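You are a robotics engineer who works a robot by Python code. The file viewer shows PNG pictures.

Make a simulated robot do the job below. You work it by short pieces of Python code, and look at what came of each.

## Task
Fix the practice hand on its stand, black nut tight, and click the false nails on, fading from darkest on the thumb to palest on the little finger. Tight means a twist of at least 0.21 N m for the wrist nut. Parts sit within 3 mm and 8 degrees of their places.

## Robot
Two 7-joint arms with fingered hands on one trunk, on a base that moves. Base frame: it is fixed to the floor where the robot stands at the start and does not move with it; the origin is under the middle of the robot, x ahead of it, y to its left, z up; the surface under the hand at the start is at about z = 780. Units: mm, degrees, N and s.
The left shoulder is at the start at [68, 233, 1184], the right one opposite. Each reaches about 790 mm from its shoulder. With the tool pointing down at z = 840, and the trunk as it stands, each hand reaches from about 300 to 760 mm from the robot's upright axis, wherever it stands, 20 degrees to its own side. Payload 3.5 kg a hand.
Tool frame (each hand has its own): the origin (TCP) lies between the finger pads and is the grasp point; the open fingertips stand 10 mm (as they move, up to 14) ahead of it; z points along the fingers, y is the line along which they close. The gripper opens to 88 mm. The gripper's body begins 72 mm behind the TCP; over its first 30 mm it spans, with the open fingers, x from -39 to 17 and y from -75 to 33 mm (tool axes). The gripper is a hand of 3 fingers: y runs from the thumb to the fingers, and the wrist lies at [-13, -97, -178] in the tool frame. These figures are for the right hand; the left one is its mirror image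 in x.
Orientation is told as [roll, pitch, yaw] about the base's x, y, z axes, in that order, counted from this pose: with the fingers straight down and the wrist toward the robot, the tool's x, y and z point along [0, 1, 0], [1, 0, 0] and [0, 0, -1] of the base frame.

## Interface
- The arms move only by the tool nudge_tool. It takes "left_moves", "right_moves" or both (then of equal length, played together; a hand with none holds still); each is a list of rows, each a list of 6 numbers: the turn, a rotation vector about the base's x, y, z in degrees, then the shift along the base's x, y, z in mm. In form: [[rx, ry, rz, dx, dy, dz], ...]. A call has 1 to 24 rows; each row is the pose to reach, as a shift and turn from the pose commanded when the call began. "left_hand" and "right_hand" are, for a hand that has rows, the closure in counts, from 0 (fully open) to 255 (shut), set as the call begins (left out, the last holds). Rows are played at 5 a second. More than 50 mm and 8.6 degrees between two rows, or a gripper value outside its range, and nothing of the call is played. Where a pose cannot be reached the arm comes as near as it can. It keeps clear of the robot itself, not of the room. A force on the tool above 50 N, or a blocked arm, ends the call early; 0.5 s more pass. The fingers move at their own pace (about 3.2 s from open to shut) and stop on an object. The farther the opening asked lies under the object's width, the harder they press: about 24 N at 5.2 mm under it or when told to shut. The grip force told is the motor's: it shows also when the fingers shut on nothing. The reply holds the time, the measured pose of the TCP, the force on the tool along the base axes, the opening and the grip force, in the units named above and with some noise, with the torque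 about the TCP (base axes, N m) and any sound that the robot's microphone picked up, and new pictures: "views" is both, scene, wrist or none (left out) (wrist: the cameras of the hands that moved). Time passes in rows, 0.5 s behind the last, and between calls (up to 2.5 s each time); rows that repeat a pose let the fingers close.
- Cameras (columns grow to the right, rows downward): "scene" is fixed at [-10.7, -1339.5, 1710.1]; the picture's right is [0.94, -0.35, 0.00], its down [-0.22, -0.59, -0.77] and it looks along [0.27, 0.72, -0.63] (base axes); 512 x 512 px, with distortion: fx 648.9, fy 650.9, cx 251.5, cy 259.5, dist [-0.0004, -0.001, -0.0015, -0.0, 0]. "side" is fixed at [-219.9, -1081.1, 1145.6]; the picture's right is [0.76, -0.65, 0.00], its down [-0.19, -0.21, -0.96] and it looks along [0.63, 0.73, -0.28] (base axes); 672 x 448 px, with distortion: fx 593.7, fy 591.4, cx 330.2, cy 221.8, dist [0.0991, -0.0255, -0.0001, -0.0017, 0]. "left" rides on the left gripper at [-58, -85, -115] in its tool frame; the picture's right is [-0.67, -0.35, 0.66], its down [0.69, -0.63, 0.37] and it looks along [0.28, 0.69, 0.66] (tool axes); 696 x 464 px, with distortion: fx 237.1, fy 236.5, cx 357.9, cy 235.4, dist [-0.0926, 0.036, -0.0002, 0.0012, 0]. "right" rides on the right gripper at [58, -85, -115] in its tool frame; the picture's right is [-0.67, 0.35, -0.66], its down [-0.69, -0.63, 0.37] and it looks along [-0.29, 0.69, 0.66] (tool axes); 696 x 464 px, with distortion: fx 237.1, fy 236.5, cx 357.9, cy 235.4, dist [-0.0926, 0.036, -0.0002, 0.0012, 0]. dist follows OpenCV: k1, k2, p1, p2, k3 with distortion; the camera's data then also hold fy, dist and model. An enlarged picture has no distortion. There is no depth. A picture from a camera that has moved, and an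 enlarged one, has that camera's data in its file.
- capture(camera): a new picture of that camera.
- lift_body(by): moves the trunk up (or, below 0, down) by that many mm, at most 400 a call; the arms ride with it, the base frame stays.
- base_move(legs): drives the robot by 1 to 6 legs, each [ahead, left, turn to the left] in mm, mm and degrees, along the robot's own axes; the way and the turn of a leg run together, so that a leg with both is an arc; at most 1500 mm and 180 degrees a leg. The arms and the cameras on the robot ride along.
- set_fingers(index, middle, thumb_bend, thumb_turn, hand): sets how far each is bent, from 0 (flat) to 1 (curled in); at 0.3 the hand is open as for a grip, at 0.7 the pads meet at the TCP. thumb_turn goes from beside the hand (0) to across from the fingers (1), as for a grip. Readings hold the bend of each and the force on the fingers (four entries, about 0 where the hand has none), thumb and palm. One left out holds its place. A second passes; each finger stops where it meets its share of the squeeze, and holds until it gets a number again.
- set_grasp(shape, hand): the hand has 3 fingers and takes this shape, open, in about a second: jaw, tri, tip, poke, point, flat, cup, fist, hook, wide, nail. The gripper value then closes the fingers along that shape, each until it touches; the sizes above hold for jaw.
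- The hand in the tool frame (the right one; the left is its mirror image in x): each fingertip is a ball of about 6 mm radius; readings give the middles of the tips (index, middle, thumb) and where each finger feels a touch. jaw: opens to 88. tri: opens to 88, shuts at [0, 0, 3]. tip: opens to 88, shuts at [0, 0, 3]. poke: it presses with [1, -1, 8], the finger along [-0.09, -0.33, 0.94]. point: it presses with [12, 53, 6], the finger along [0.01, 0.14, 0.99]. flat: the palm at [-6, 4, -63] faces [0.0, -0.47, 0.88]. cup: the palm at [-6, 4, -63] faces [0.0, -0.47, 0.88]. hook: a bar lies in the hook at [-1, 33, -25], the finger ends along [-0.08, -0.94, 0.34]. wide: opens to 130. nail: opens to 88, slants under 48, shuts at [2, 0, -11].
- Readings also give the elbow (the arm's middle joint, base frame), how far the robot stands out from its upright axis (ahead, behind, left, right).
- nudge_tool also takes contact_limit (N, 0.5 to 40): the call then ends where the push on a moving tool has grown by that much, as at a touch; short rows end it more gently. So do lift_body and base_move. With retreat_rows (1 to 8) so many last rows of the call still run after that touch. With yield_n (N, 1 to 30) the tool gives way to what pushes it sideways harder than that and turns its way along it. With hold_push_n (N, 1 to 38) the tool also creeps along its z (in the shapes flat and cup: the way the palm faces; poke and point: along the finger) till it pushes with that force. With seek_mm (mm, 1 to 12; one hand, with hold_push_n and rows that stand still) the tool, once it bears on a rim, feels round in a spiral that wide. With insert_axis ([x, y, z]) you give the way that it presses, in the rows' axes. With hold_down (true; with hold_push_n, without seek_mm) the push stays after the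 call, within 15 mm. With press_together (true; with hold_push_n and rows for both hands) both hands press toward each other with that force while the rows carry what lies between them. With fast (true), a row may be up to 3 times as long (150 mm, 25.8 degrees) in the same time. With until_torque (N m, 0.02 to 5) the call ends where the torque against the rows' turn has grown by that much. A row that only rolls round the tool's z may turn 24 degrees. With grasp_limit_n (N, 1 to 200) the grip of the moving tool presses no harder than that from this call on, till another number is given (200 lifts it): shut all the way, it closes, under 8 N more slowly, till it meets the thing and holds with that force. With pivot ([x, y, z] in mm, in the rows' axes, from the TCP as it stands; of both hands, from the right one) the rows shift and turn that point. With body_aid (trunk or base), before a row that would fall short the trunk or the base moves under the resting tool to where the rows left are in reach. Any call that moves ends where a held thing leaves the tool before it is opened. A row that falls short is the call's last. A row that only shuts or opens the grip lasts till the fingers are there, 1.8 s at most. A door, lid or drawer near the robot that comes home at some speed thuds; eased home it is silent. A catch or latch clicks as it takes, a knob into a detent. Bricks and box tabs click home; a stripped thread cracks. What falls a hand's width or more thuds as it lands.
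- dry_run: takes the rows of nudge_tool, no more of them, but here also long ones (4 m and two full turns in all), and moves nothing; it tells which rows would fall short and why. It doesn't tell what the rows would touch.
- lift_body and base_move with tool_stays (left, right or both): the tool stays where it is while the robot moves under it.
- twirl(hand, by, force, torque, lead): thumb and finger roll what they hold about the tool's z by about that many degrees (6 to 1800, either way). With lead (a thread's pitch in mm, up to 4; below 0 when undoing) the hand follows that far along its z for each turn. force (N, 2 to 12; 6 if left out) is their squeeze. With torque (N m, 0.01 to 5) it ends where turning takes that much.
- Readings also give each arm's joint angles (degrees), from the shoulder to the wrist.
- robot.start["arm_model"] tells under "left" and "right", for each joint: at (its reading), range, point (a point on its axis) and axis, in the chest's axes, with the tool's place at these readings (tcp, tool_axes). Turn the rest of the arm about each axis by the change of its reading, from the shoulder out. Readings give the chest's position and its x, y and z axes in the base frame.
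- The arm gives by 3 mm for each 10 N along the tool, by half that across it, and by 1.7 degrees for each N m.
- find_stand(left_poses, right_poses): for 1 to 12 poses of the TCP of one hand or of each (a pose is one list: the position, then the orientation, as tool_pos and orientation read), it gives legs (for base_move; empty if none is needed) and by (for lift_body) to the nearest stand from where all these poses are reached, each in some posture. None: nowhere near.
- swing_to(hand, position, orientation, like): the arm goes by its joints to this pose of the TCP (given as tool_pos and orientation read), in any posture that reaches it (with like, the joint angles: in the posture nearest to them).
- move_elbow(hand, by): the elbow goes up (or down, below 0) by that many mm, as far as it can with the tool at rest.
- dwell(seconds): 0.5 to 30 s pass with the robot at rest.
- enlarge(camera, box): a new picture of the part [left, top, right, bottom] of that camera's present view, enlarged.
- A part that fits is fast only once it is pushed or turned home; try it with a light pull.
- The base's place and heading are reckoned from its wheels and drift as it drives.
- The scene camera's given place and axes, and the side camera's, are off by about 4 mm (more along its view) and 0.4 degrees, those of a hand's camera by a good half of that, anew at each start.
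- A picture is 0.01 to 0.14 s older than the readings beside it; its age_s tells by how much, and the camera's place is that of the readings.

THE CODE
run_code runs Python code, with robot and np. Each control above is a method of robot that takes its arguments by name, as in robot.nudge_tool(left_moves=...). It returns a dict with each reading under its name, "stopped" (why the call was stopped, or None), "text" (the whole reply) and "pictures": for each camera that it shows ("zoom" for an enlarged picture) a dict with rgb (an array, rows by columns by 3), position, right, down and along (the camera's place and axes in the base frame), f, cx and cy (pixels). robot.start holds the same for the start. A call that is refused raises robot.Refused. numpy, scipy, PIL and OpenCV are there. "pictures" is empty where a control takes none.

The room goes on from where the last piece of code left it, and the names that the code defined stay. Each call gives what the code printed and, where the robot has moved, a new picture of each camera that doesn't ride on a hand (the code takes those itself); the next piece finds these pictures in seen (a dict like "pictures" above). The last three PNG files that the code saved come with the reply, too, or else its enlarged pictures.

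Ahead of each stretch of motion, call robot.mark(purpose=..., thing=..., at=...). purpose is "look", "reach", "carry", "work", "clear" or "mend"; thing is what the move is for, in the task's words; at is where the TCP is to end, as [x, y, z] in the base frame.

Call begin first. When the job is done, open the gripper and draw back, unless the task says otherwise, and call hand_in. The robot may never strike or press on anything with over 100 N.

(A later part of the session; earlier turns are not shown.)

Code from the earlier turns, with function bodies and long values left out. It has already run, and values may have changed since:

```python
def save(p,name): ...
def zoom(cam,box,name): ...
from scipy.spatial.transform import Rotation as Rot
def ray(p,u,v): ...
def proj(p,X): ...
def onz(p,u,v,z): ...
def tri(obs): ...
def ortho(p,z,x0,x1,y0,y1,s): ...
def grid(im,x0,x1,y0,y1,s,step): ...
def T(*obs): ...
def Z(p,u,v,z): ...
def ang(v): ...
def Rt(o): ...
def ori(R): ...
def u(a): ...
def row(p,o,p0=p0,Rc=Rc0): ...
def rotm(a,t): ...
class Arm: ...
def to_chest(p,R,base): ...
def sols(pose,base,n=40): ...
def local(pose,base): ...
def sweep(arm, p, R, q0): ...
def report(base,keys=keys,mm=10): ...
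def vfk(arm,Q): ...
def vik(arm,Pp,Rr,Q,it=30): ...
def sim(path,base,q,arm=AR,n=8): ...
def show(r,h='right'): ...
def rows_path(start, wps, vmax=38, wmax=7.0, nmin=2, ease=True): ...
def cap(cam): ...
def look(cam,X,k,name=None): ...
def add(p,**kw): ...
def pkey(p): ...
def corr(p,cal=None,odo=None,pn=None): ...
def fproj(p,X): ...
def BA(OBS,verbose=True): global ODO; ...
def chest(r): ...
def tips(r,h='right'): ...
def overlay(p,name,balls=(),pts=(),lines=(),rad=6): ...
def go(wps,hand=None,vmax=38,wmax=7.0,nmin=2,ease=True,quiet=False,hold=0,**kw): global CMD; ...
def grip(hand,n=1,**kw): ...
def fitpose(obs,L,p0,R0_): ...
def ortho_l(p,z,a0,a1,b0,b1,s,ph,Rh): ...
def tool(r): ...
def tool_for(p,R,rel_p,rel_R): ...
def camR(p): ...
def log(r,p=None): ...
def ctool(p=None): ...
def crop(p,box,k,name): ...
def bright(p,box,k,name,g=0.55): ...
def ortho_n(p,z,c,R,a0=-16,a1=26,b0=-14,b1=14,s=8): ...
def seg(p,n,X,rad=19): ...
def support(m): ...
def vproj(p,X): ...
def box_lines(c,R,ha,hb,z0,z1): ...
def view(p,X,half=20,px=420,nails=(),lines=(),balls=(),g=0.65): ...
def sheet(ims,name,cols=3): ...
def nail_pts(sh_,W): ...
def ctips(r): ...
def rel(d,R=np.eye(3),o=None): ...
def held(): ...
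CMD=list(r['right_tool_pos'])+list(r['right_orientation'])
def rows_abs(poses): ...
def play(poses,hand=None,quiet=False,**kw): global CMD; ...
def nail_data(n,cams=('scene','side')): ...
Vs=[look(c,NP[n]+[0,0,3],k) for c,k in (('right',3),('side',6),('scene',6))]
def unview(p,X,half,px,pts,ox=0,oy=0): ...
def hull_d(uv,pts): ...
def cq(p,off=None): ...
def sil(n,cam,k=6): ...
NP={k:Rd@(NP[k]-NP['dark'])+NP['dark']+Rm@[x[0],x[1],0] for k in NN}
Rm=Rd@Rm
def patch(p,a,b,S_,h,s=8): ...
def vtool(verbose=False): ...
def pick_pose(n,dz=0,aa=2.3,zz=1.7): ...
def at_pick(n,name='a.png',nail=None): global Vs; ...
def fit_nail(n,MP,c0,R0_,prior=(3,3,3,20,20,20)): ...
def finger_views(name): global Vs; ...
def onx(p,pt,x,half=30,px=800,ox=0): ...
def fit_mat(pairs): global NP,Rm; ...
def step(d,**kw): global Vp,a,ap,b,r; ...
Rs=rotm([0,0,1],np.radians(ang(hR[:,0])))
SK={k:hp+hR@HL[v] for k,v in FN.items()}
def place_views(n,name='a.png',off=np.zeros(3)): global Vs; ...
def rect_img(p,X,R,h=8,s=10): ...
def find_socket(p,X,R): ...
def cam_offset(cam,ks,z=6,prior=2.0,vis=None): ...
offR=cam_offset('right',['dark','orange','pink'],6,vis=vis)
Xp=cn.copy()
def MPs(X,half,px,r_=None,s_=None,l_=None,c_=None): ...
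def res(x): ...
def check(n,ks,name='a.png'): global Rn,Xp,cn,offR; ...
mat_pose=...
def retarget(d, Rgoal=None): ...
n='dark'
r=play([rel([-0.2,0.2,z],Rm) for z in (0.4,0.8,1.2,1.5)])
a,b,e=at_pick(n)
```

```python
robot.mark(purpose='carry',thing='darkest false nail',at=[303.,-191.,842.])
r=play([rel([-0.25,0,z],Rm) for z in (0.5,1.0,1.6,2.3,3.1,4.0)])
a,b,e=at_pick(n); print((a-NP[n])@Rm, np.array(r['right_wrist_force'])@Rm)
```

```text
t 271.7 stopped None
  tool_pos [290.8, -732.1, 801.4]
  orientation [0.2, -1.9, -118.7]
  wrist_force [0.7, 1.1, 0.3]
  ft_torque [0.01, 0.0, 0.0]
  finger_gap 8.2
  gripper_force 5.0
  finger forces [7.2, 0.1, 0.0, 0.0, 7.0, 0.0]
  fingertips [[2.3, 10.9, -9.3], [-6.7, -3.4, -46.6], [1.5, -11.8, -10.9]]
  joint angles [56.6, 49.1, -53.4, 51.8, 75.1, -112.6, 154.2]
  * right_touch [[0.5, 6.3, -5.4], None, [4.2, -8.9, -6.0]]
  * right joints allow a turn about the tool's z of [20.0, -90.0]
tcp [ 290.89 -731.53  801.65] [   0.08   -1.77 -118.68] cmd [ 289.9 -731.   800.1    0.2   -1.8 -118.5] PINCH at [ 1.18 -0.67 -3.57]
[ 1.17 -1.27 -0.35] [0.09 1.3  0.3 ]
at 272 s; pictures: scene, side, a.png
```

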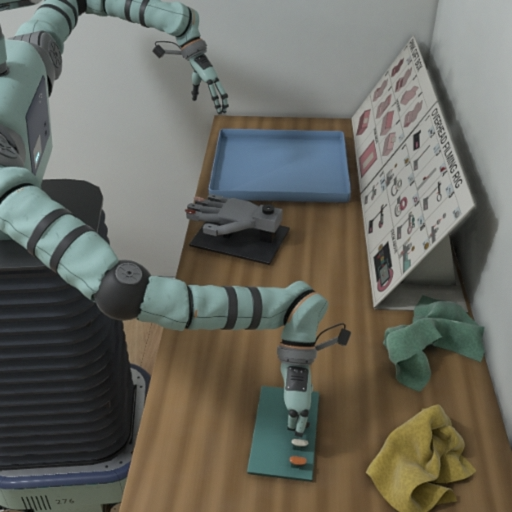

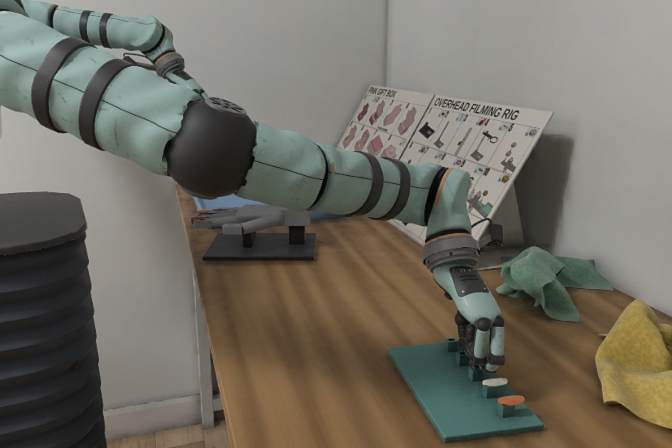

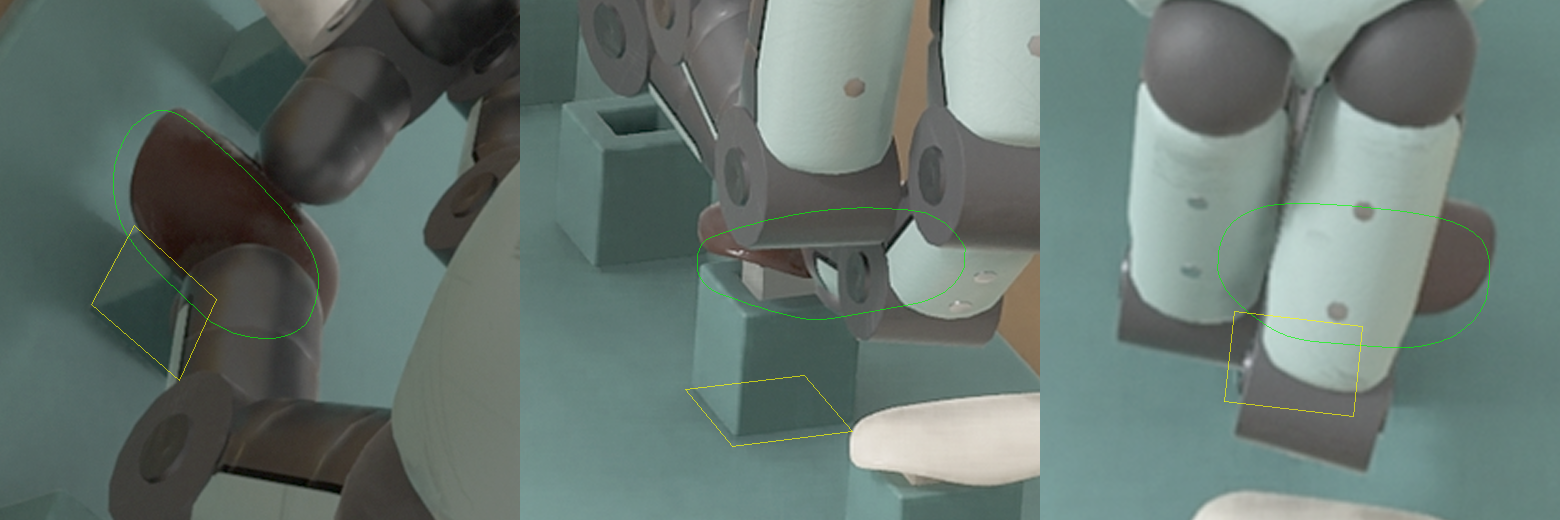

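```python
r=play([rel([0,0.2,z],Rm) for z in (1.0,2.4,4.4,7)],grasp_limit_n=5.5)
a,b,e=at_pick(n)
sheet([view(look(c,SK[n],6),SK[n],half=30,px=520,g=0.5,lines=box_lines(SK[n],Rs,3.5,2.5,0,0)+box_lines(SK[n],Rs,14,7,0,0)) for c in ('side','scene','left')],'b.png')
```

```text
t 273.4 stopped None
  tool_pos [289.9, -731.2, 809.2]
  orientation [0.2, -1.9, -118.7]
  wrist_force [0.9, 0.1, 0.5]
  ft_torque [0.01, -0.02, 0.01]
  finger_gap 8.2
  gripper_force 4.7
  finger forces [7.2, 0.0, 0.1, 0.0, 6.8, 0.0]
  fingertips [[2.3, 10.9, -9.3], [-6.7, -3.4, -46.6], [1.5, -11.8, -10.9]]
  joint angles [56.5, 50.0, -52.9, 53.5, 76.1, -114.3, 155.2]
  * right_touch [[1.1, 5.7, -6.0], None, [3.9, -8.8, -6.3]]
  * right joints allow a turn about the tool's z of [20.0, -100.0]
tcp [ 290.43 -731.77  808.64] [   0.24   -1.82 -118.78] cmd [ 290.  -730.8  807.1    0.2   -1.8 -118.5] PINCH at [ 0.9  -1.1   3.42]
at 273 s; pictures: scene, side, a.png, b.png
```

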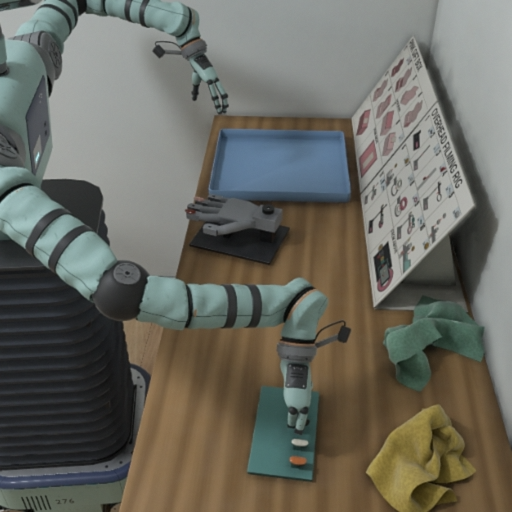

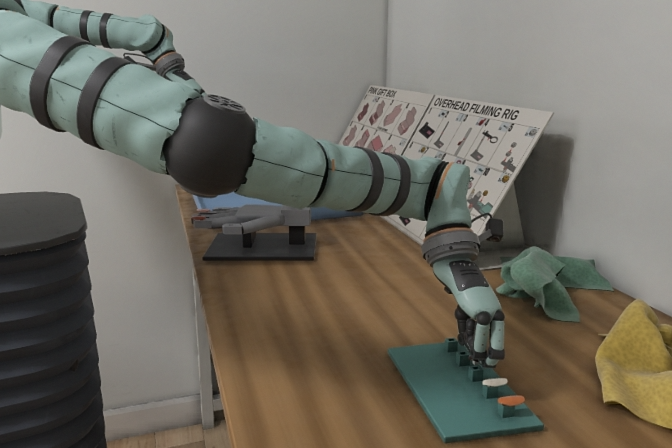

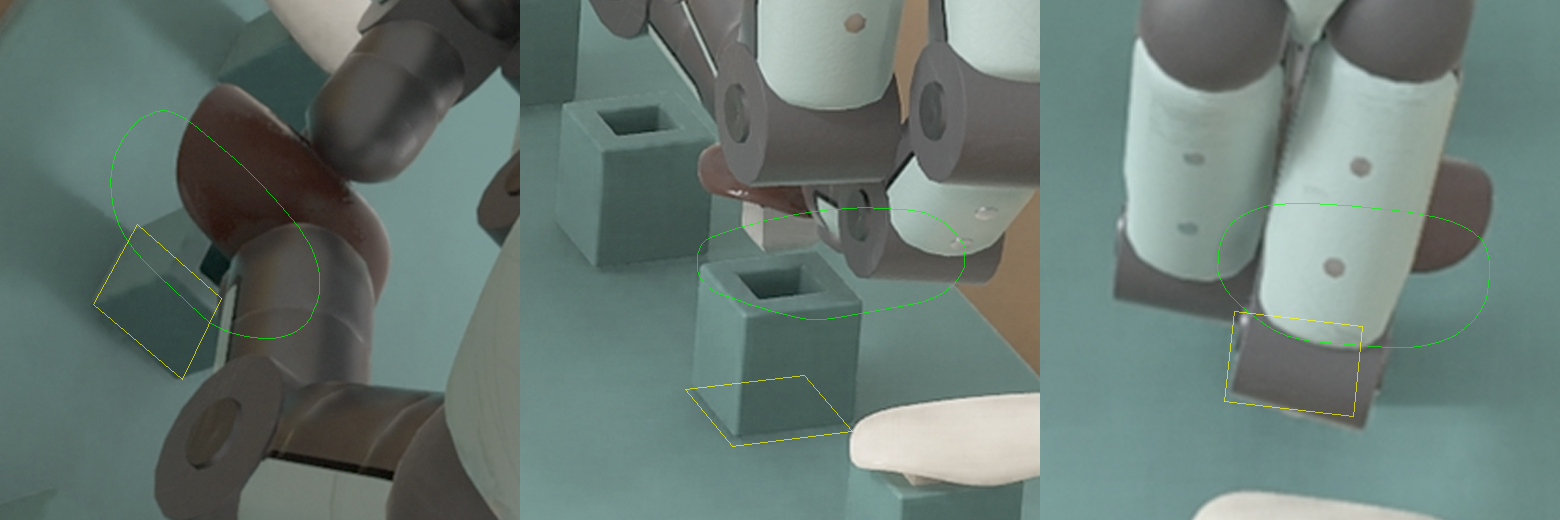

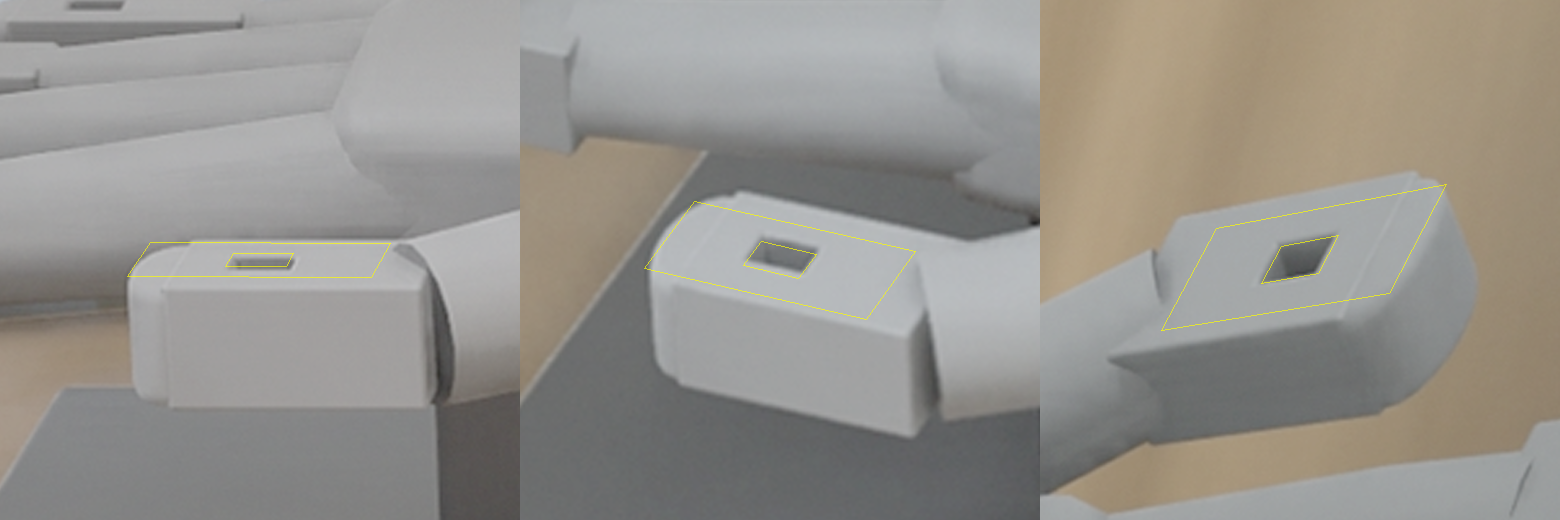

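```python
X=NP[n]+[0,0,3]
MP=[(Vs[0],unview(Vs[0],X,26,520,[(225,84),(205,95),(188,125),(177,165),(182,200),(200,228),(222,250),(250,96),(290,133),(365,198),(384,228),(389,255),(385,285),(376,302)],0,0)),
(Vs[1],unview(Vs[1],X,26,520,[(698,170),(704,150),(718,143),(706,190),(740,203),(800,217)],520,0)),
(Vs[2],unview(Vs[2],X,26,520,[(1445,158),(1478,164),(1491,180),(1491,215),(1480,245),(1450,267),(1420,273)],1040,0))]
cn,Rn=fit_nail(n,MP,NP[n]+[0,0,9],Rm)
NREL=(b.T@(cn-a),b.T@Rn); print(NREL)
tg=np.array(tool_for(SK[n]+[0,0,13]+Rs@[0.2,-0.6,0],Rs,*NREL)); c=np.array(CMD); print(tg)
wps=[c+[-1,6,24,0,0,4],[290,-520,868,0,-1.8,-62],[290,-320,882,0,-1.8,5],tg+[-3,-14,14,0,0,-5],tg]
rw,XX=rows_path(CMD,wps,37,7.9); print(len(rw)); print(XX[-6:])
print(robot.dry_run(right_moves=rw)['text'])
```

```text
nail [-0.42  0.46  1.33 -1.86  0.1   0.94] rms 0.25119466649546135
(array([-1.3 , -2.03, -3.76]), array([[ 1.  , -0.02,  0.01],
       [-0.02, -1.  , -0.  ],
       [ 0.01,  0.  , -1.  ]]))
[ 303.64 -191.42  855.34    0.3     0.03   47.39]
23
[[ 290.72 -294.72  881.5     0.04   -1.57   13.23]
 [ 292.46 -271.05  880.03    0.12   -1.09   20.82]
 [ 294.96 -247.45  877.46    0.21   -0.54   28.41]
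 [ 297.95 -224.3   873.64    0.28   -0.11   36.  ]
 [ 301.23 -201.99  867.46    0.3     0.03   43.59]
 [ 303.64 -191.42  855.34    0.3     0.03   47.39]]
every row is in reach
right fingertips at the last pose, as now bent (base frame): [[309.0, -182.0, 866.0], [308.0, -199.0, 903.0], [295.0, -199.0, 867.0]]
at 273 s; pictures: scene, side
```

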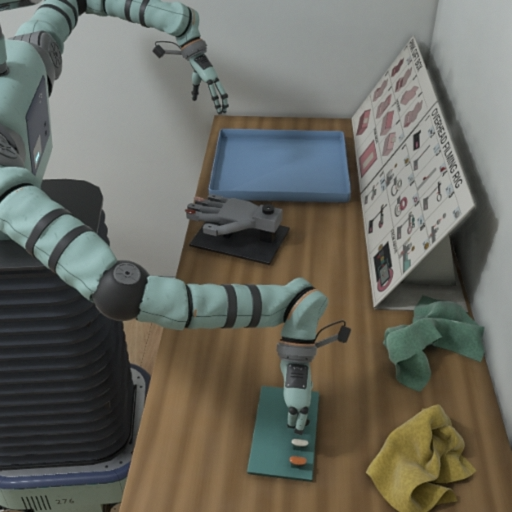

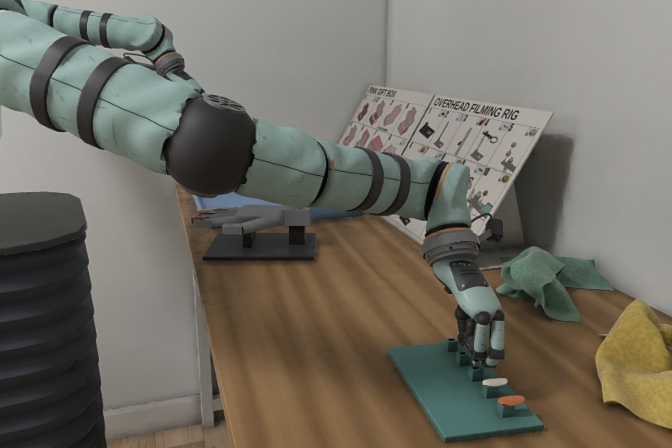

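```python
r=go(wps,vmax=37,wmax=7.9)
print(r.get('heard'))
offL=cam_offset('left',['orange','white'],6)
check(n,['orange','white'])
```

```text
t 278.9 stopped None
  tool_pos [303.5, -190.4, 855.4]
  orientation [0.4, 0.0, 47.3]
  wrist_force [-0.3, 0.4, -0.1]
  ft_torque [0.03, -0.03, 0.0]
  finger_gap 8.2
  gripper_force 4.8
  finger forces [9.0, 0.0, 0.0, 0.1, 8.6, 0.0]
  fingertips [[2.3, 10.9, -9.3], [-6.7, -3.4, -46.6], [1.5, -11.8, -10.9]]
  joint angles [65.2, 36.4, -71.5, 108.8, 68.0, -62.7, 42.3]
  * right_touch [[1.1, 6.0, -6.6], None, [4.7, -8.8, -6.3]]
  * right joints allow a turn about the tool's z of [90.0, -260.0]
None
left orange 3.91 (np.float64(-0.7), np.float64(2.3)) | left white 3.96 (np.float64(-0.4), np.float64(1.4)) | 
 off [ 0.86 -0.32 -2.08] [0.25, 0.25]
right orange 3.97 (np.float64(0.3), np.float64(-2.0)) | right white 3.89 (np.float64(0.3), np.float64(-3.0)) | 
 off [-0.19 -0.82 -1.25] [0.2, 0.2]
nail rel socket [ 1.02 -0.25 11.75] [-0.19 -0.09 -0.21]
at 279 s; pictures: scene, side, a.png
```

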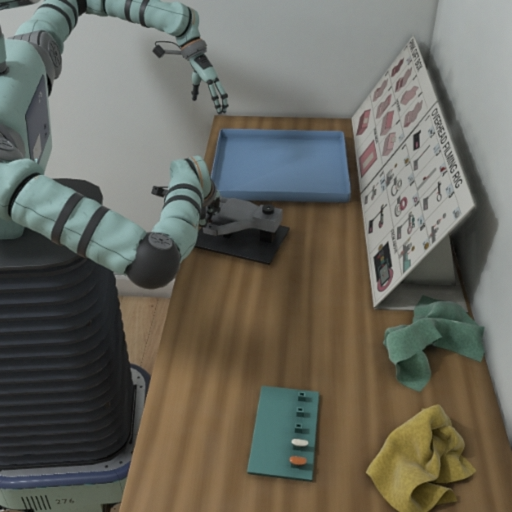

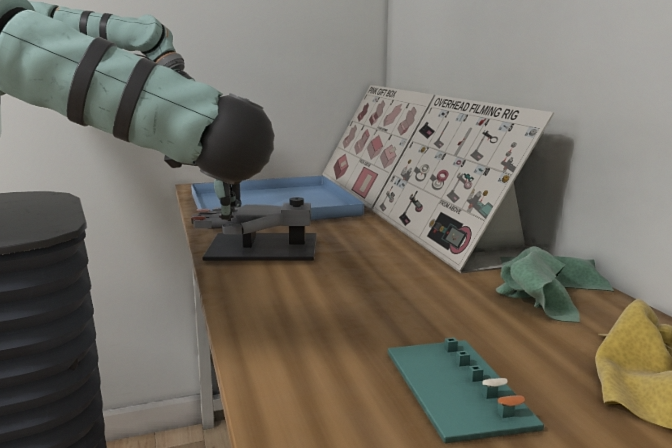

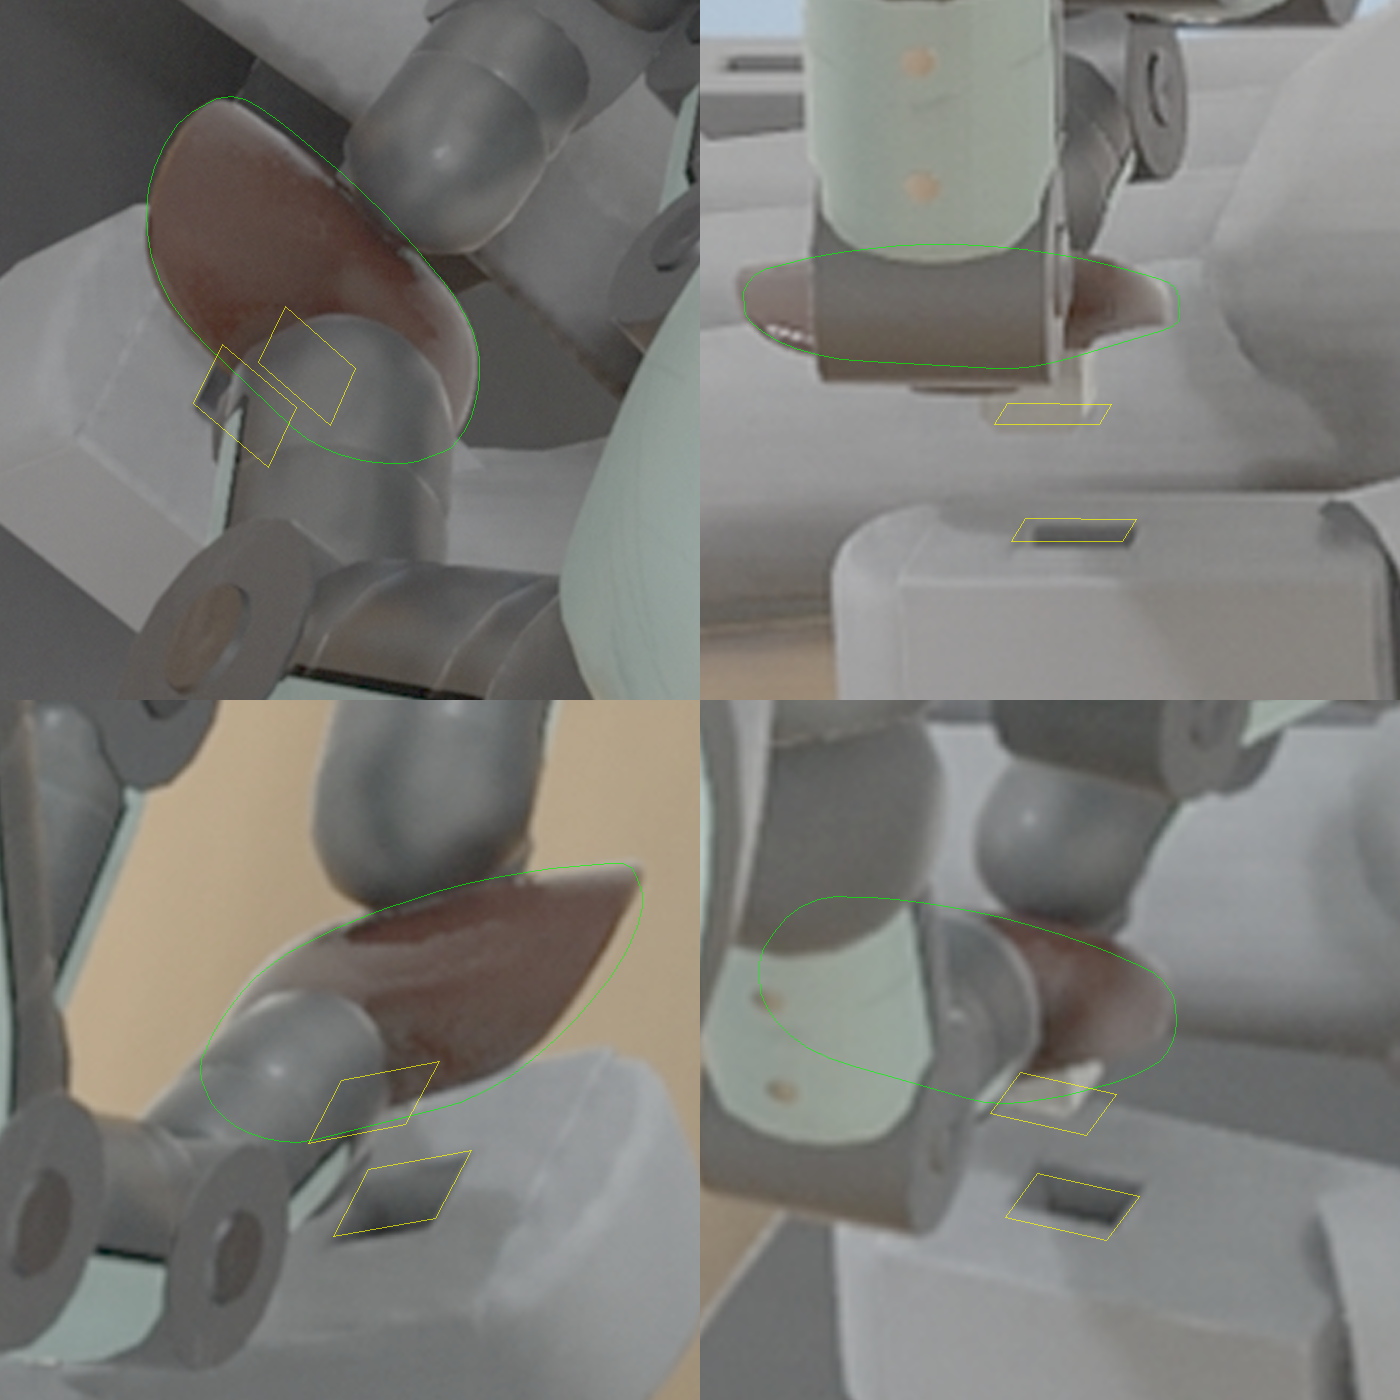

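```python
MP=MPs(Xp,22,700,r_=[(225,100),(195,112),(165,160),(148,215),(152,270),(178,320),(205,350),(262,115),(325,172),(440,282),(468,325),(477,370),(470,410),(457,435)],
 s_=[(736,280),(742,262),(780,257),(745,315),(770,340),(808,353),(1090,258),(1140,268),(1170,285),(1173,312),(1130,333)],
 l_=[(228,1020),(260,972),(310,935),(370,912),(520,877),(600,865),(635,864),(643,878),(622,925),(585,1000),(545,1050),(490,1085),(400,1116)],
 c_=[(1010,915),(1120,950),(1160,980),(1170,1015),(1155,1048),(1110,1062)])
cn2,Rn2=fit_nail(n,MP,cn,Rn); print((cn2-SK[n])@Rs,Rot.from_matrix(Rs.T@Rn2).as_euler('xyz',degrees=True),'peg end',(cn2+Rn2@[0,0,-5.7]-SK[n])@Rs)
sheet([view(p,Xp,half=22,px=700,g=0.5,nails=[(n,cn2,Rn2)],lines=box_lines(cn2,Rn2,3.0,2.0,-5.7,-5.7)+box_lines(SK[n],Rs,3.5,2.5,0,0)) for p in Vs],'a.png',2)
```

```text
nail [ 0.31 -0.01  0.66 -0.05 -0.2   1.08] rms 0.3318655171879292
[ 1.33 -0.26 12.42] [-0.25 -0.29  0.88] peg end [ 1.36 -0.28  6.72]
at 279 s; pictures: a.png
```

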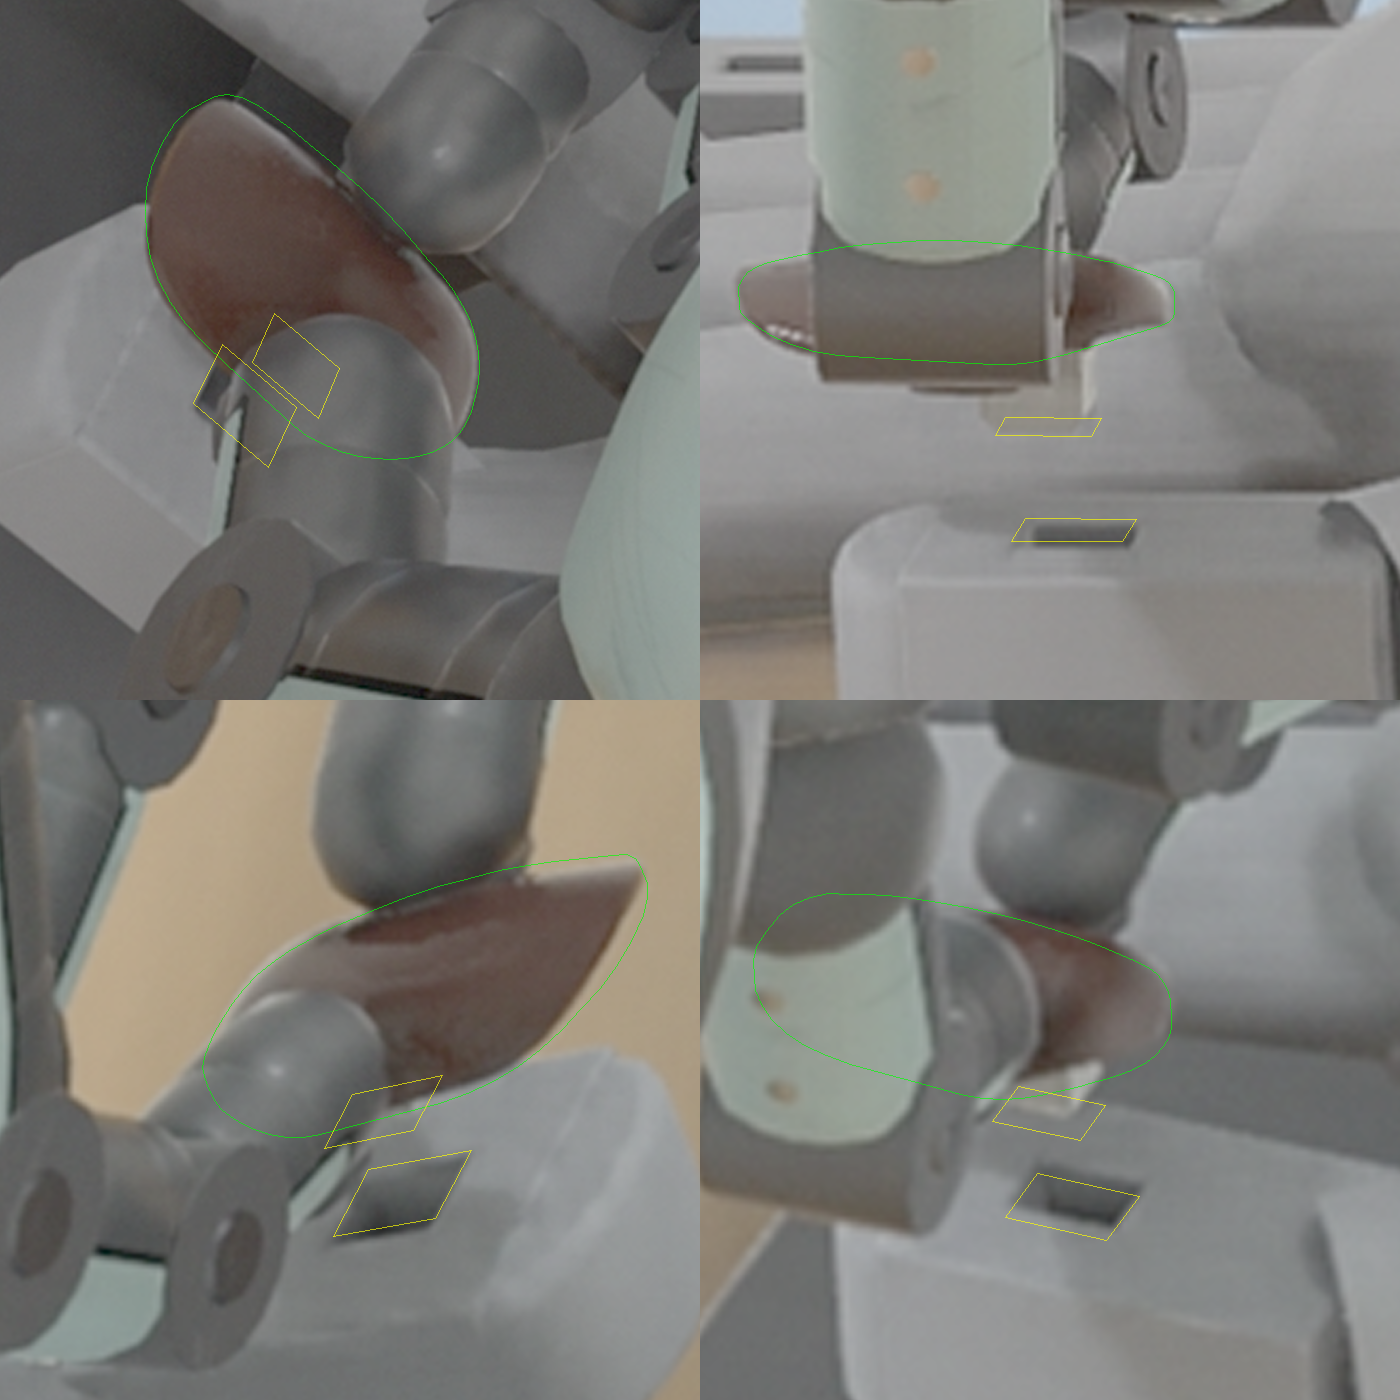

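```python
a,b=ctool(); a=a+offR; NREL=(b.T@(cn2-a),b.T@Rn2)
t_=retarget([-1.6,-0.3,-4.5]); print(t_,CMD)
r=go(t_,vmax=2.5,wmax=3)
check(n,['orange','white'])
```

```text
[ 305.09 -192.28  850.83    0.1     0.08   46.31] [303.6385038920701, -191.42334351484564, 855.3364829080998, 0.30105401832670736, 0.03322449074555292, 47.39060717647735]
t 279.8 stopped None
  tool_pos [306.3, -193.5, 851.7]
  orientation [-0.1, -0.1, 46.4]
  wrist_force [1.1, -0.3, -0.9]
  ft_torque [-0.01, -0.01, 0.0]
  finger_gap 8.2
  gripper_force 5.2
  finger forces [9.1, 0.0, 0.1, 0.0, 8.5, 0.0]
  fingertips [[2.3, 10.9, -9.3], [-6.7, -3.4, -46.6], [1.5, -11.8, -10.9]]
  joint angles [64.8, 36.3, -71.5, 108.2, 66.8, -62.6, 42.8]
  * right_touch [[0.8, 6.1, -6.2], None, [4.1, -9.7, -6.3]]
  * right joints allow a turn about the tool's z of [90.0, -260.0]
right orange 3.97 (np.float64(0.2), np.float64(-1.0)) | right white 3.9 (np.float64(0.3), np.float64(-1.9)) | 
 off [ 0.11 -0.35 -0.87] [0.22, 0.22]
nail rel socket [-2.49 -0.03  9.44] [-0.14  0.07 -0.  ]
at 280 s; pictures: scene, side, a.png
```

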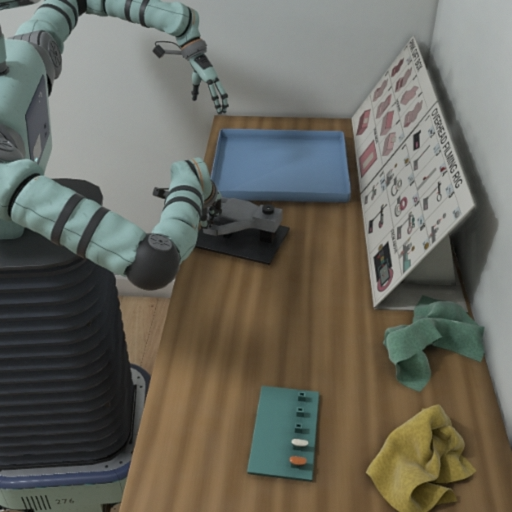

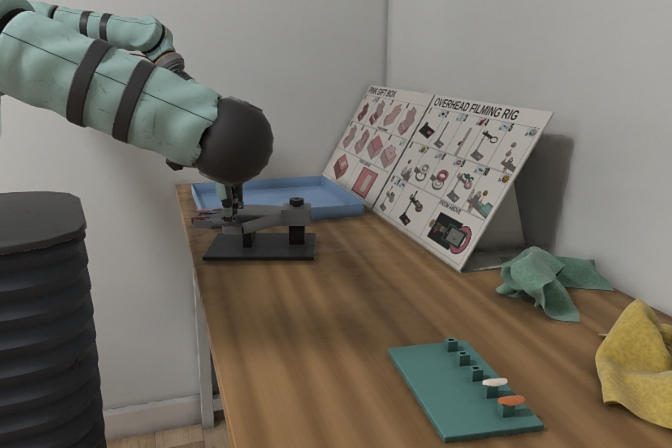

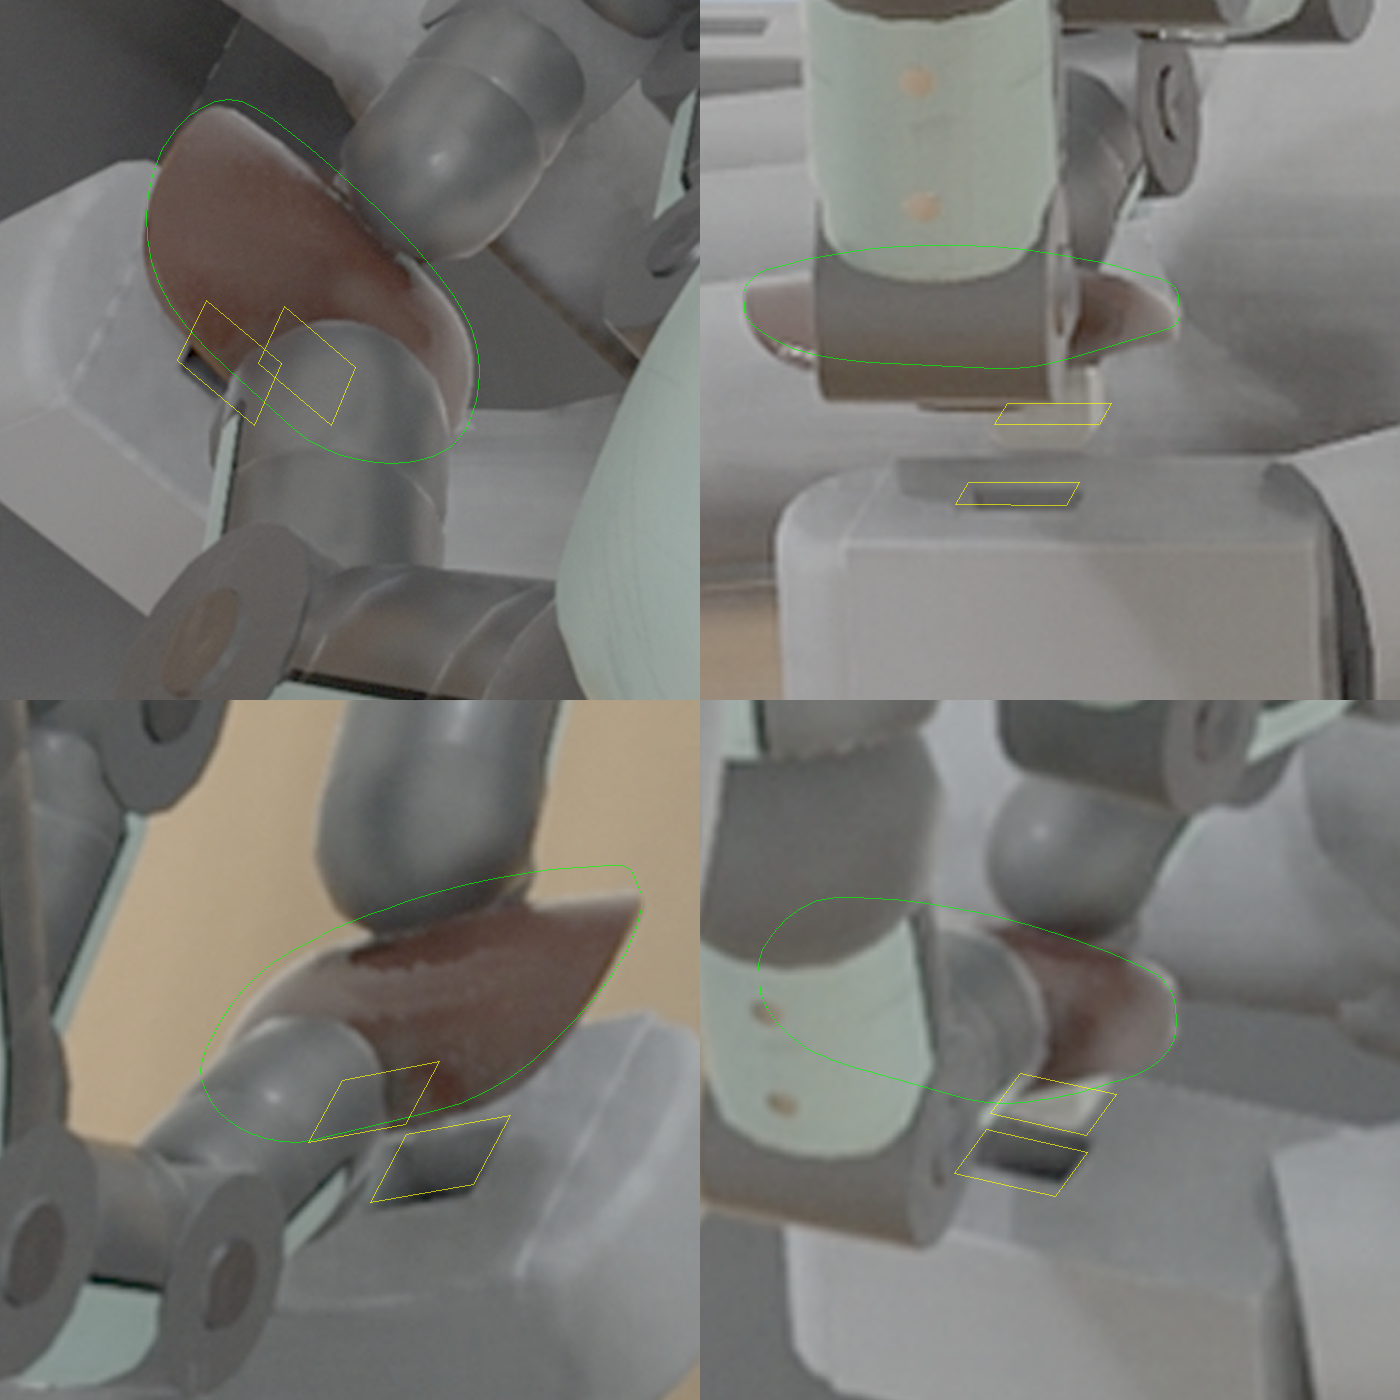

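```python
r=play([rel([0.7,0,-0.8],Rs),rel([1.15,0,-1.6],Rs)])
check(n,['orange','white'])
```

```text
t 280.2 stopped None
  tool_pos [305.4, -193.2, 849.8]
  orientation [0.0, -0.1, 46.4]
  wrist_force [-0.8, 0.3, -0.4]
  ft_torque [0.0, -0.01, 0.0]
  finger_gap 8.2
  gripper_force 4.7
  finger forces [9.1, 0.1, 0.0, 0.1, 8.7, 0.0]
  fingertips [[2.3, 10.9, -9.3], [-6.7, -3.4, -46.6], [1.5, -11.8, -10.9]]
  joint angles [64.5, 36.2, -71.6, 108.3, 66.5, -62.6, 42.9]
  * right_touch [[1.5, 5.8, -6.5], None, [4.0, -8.6, -5.6]]
  * right joints allow a turn about the tool's z of [90.0, -260.0]
right orange 3.97 (np.float64(0.5), np.float64(0.8)) | right white 3.87 (np.float64(0.7), np.float64(0.1)) | 
 off [ 1.13  0.33 -0.36] [0.21, 0.21]
nail rel socket [-2.15  0.    7.48] [-0.15  0.09  0.12]
at 280 s; pictures: scene, side, a.png
```

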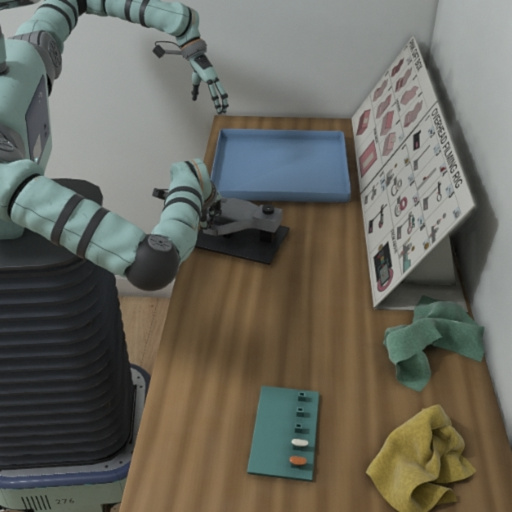

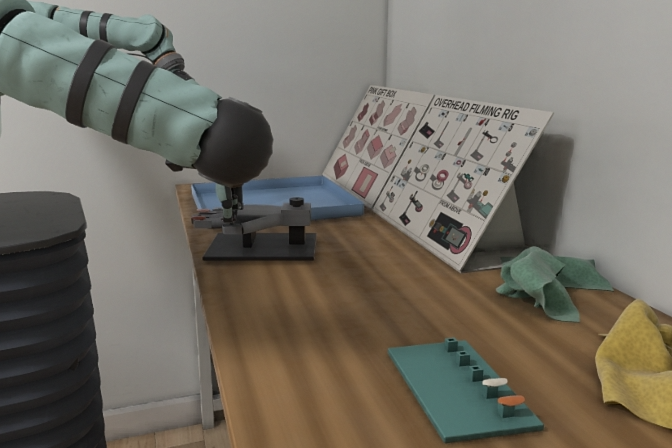

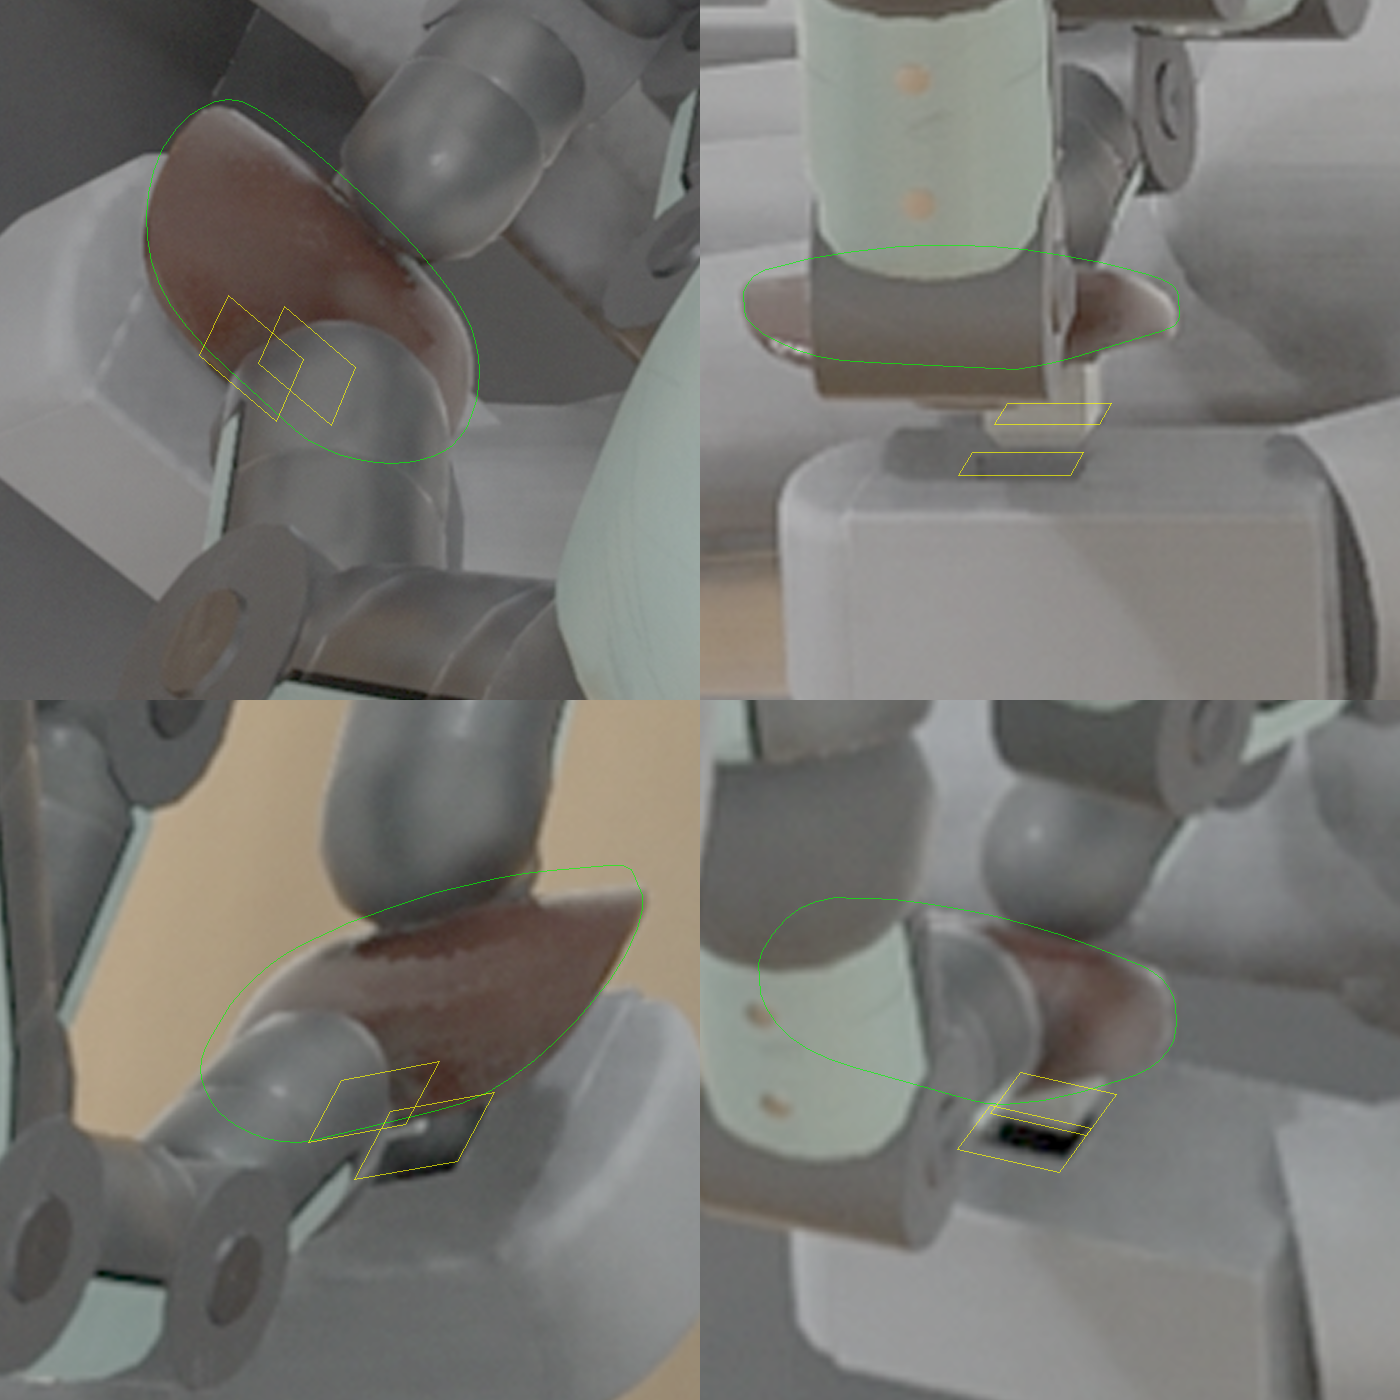

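```python
robot.mark(purpose='work',thing='darkest false nail',at=[float(v) for v in np.array(CMD[:3])-[0,0,8]])
r=play([rel([da,0,-z],Rs) for da,z in ((0.6,0.4),(0.9,0.9),(0.9,1.5),(0.9,2.2),(0.9,3.0),(0.9,3.8),(0.9,4.6),(0.9,5.4))],contact_limit=5)
print(r.get('heard'),np.array(r['right_wrist_force'])@Rs)
check(n,['orange','white'])
```

```text
t 282.0 stopped None
  tool_pos [305.0, -191.9, 845.6]
  orientation [0.0, -0.1, 46.4]
  wrist_force [0.7, -0.7, 0.2]
  ft_torque [0.0, 0.01, 0.01]
  finger_gap 8.2
  gripper_force 4.6
  finger forces [8.6, 0.1, 0.1, 0.0, 8.5, 0.0]
  fingertips [[2.3, 10.9, -9.3], [-6.7, -3.4, -46.6], [1.5, -11.8, -10.9]]
  joint angles [64.0, 35.7, -71.8, 107.8, 65.7, -62.3, 42.8]
  * right_touch [[1.6, 6.8, -5.6], None, [3.9, -9.1, -5.7]]
  * right joints allow a turn about the tool's z of [100.0, -260.0]
None [-0.99  0.06  0.2 ]
right orange 3.97 (np.float64(0.4), np.float64(-0.7)) | right white 3.86 (np.float64(0.8), np.float64(-1.2)) | 
 off [-0.29 -1.25  0.14] [0.25, 0.25]
nail rel socket [-0.58 -0.43  2.76] [-0.2   0.01  0.16]
at 282 s; pictures: scene, side, a.png
```

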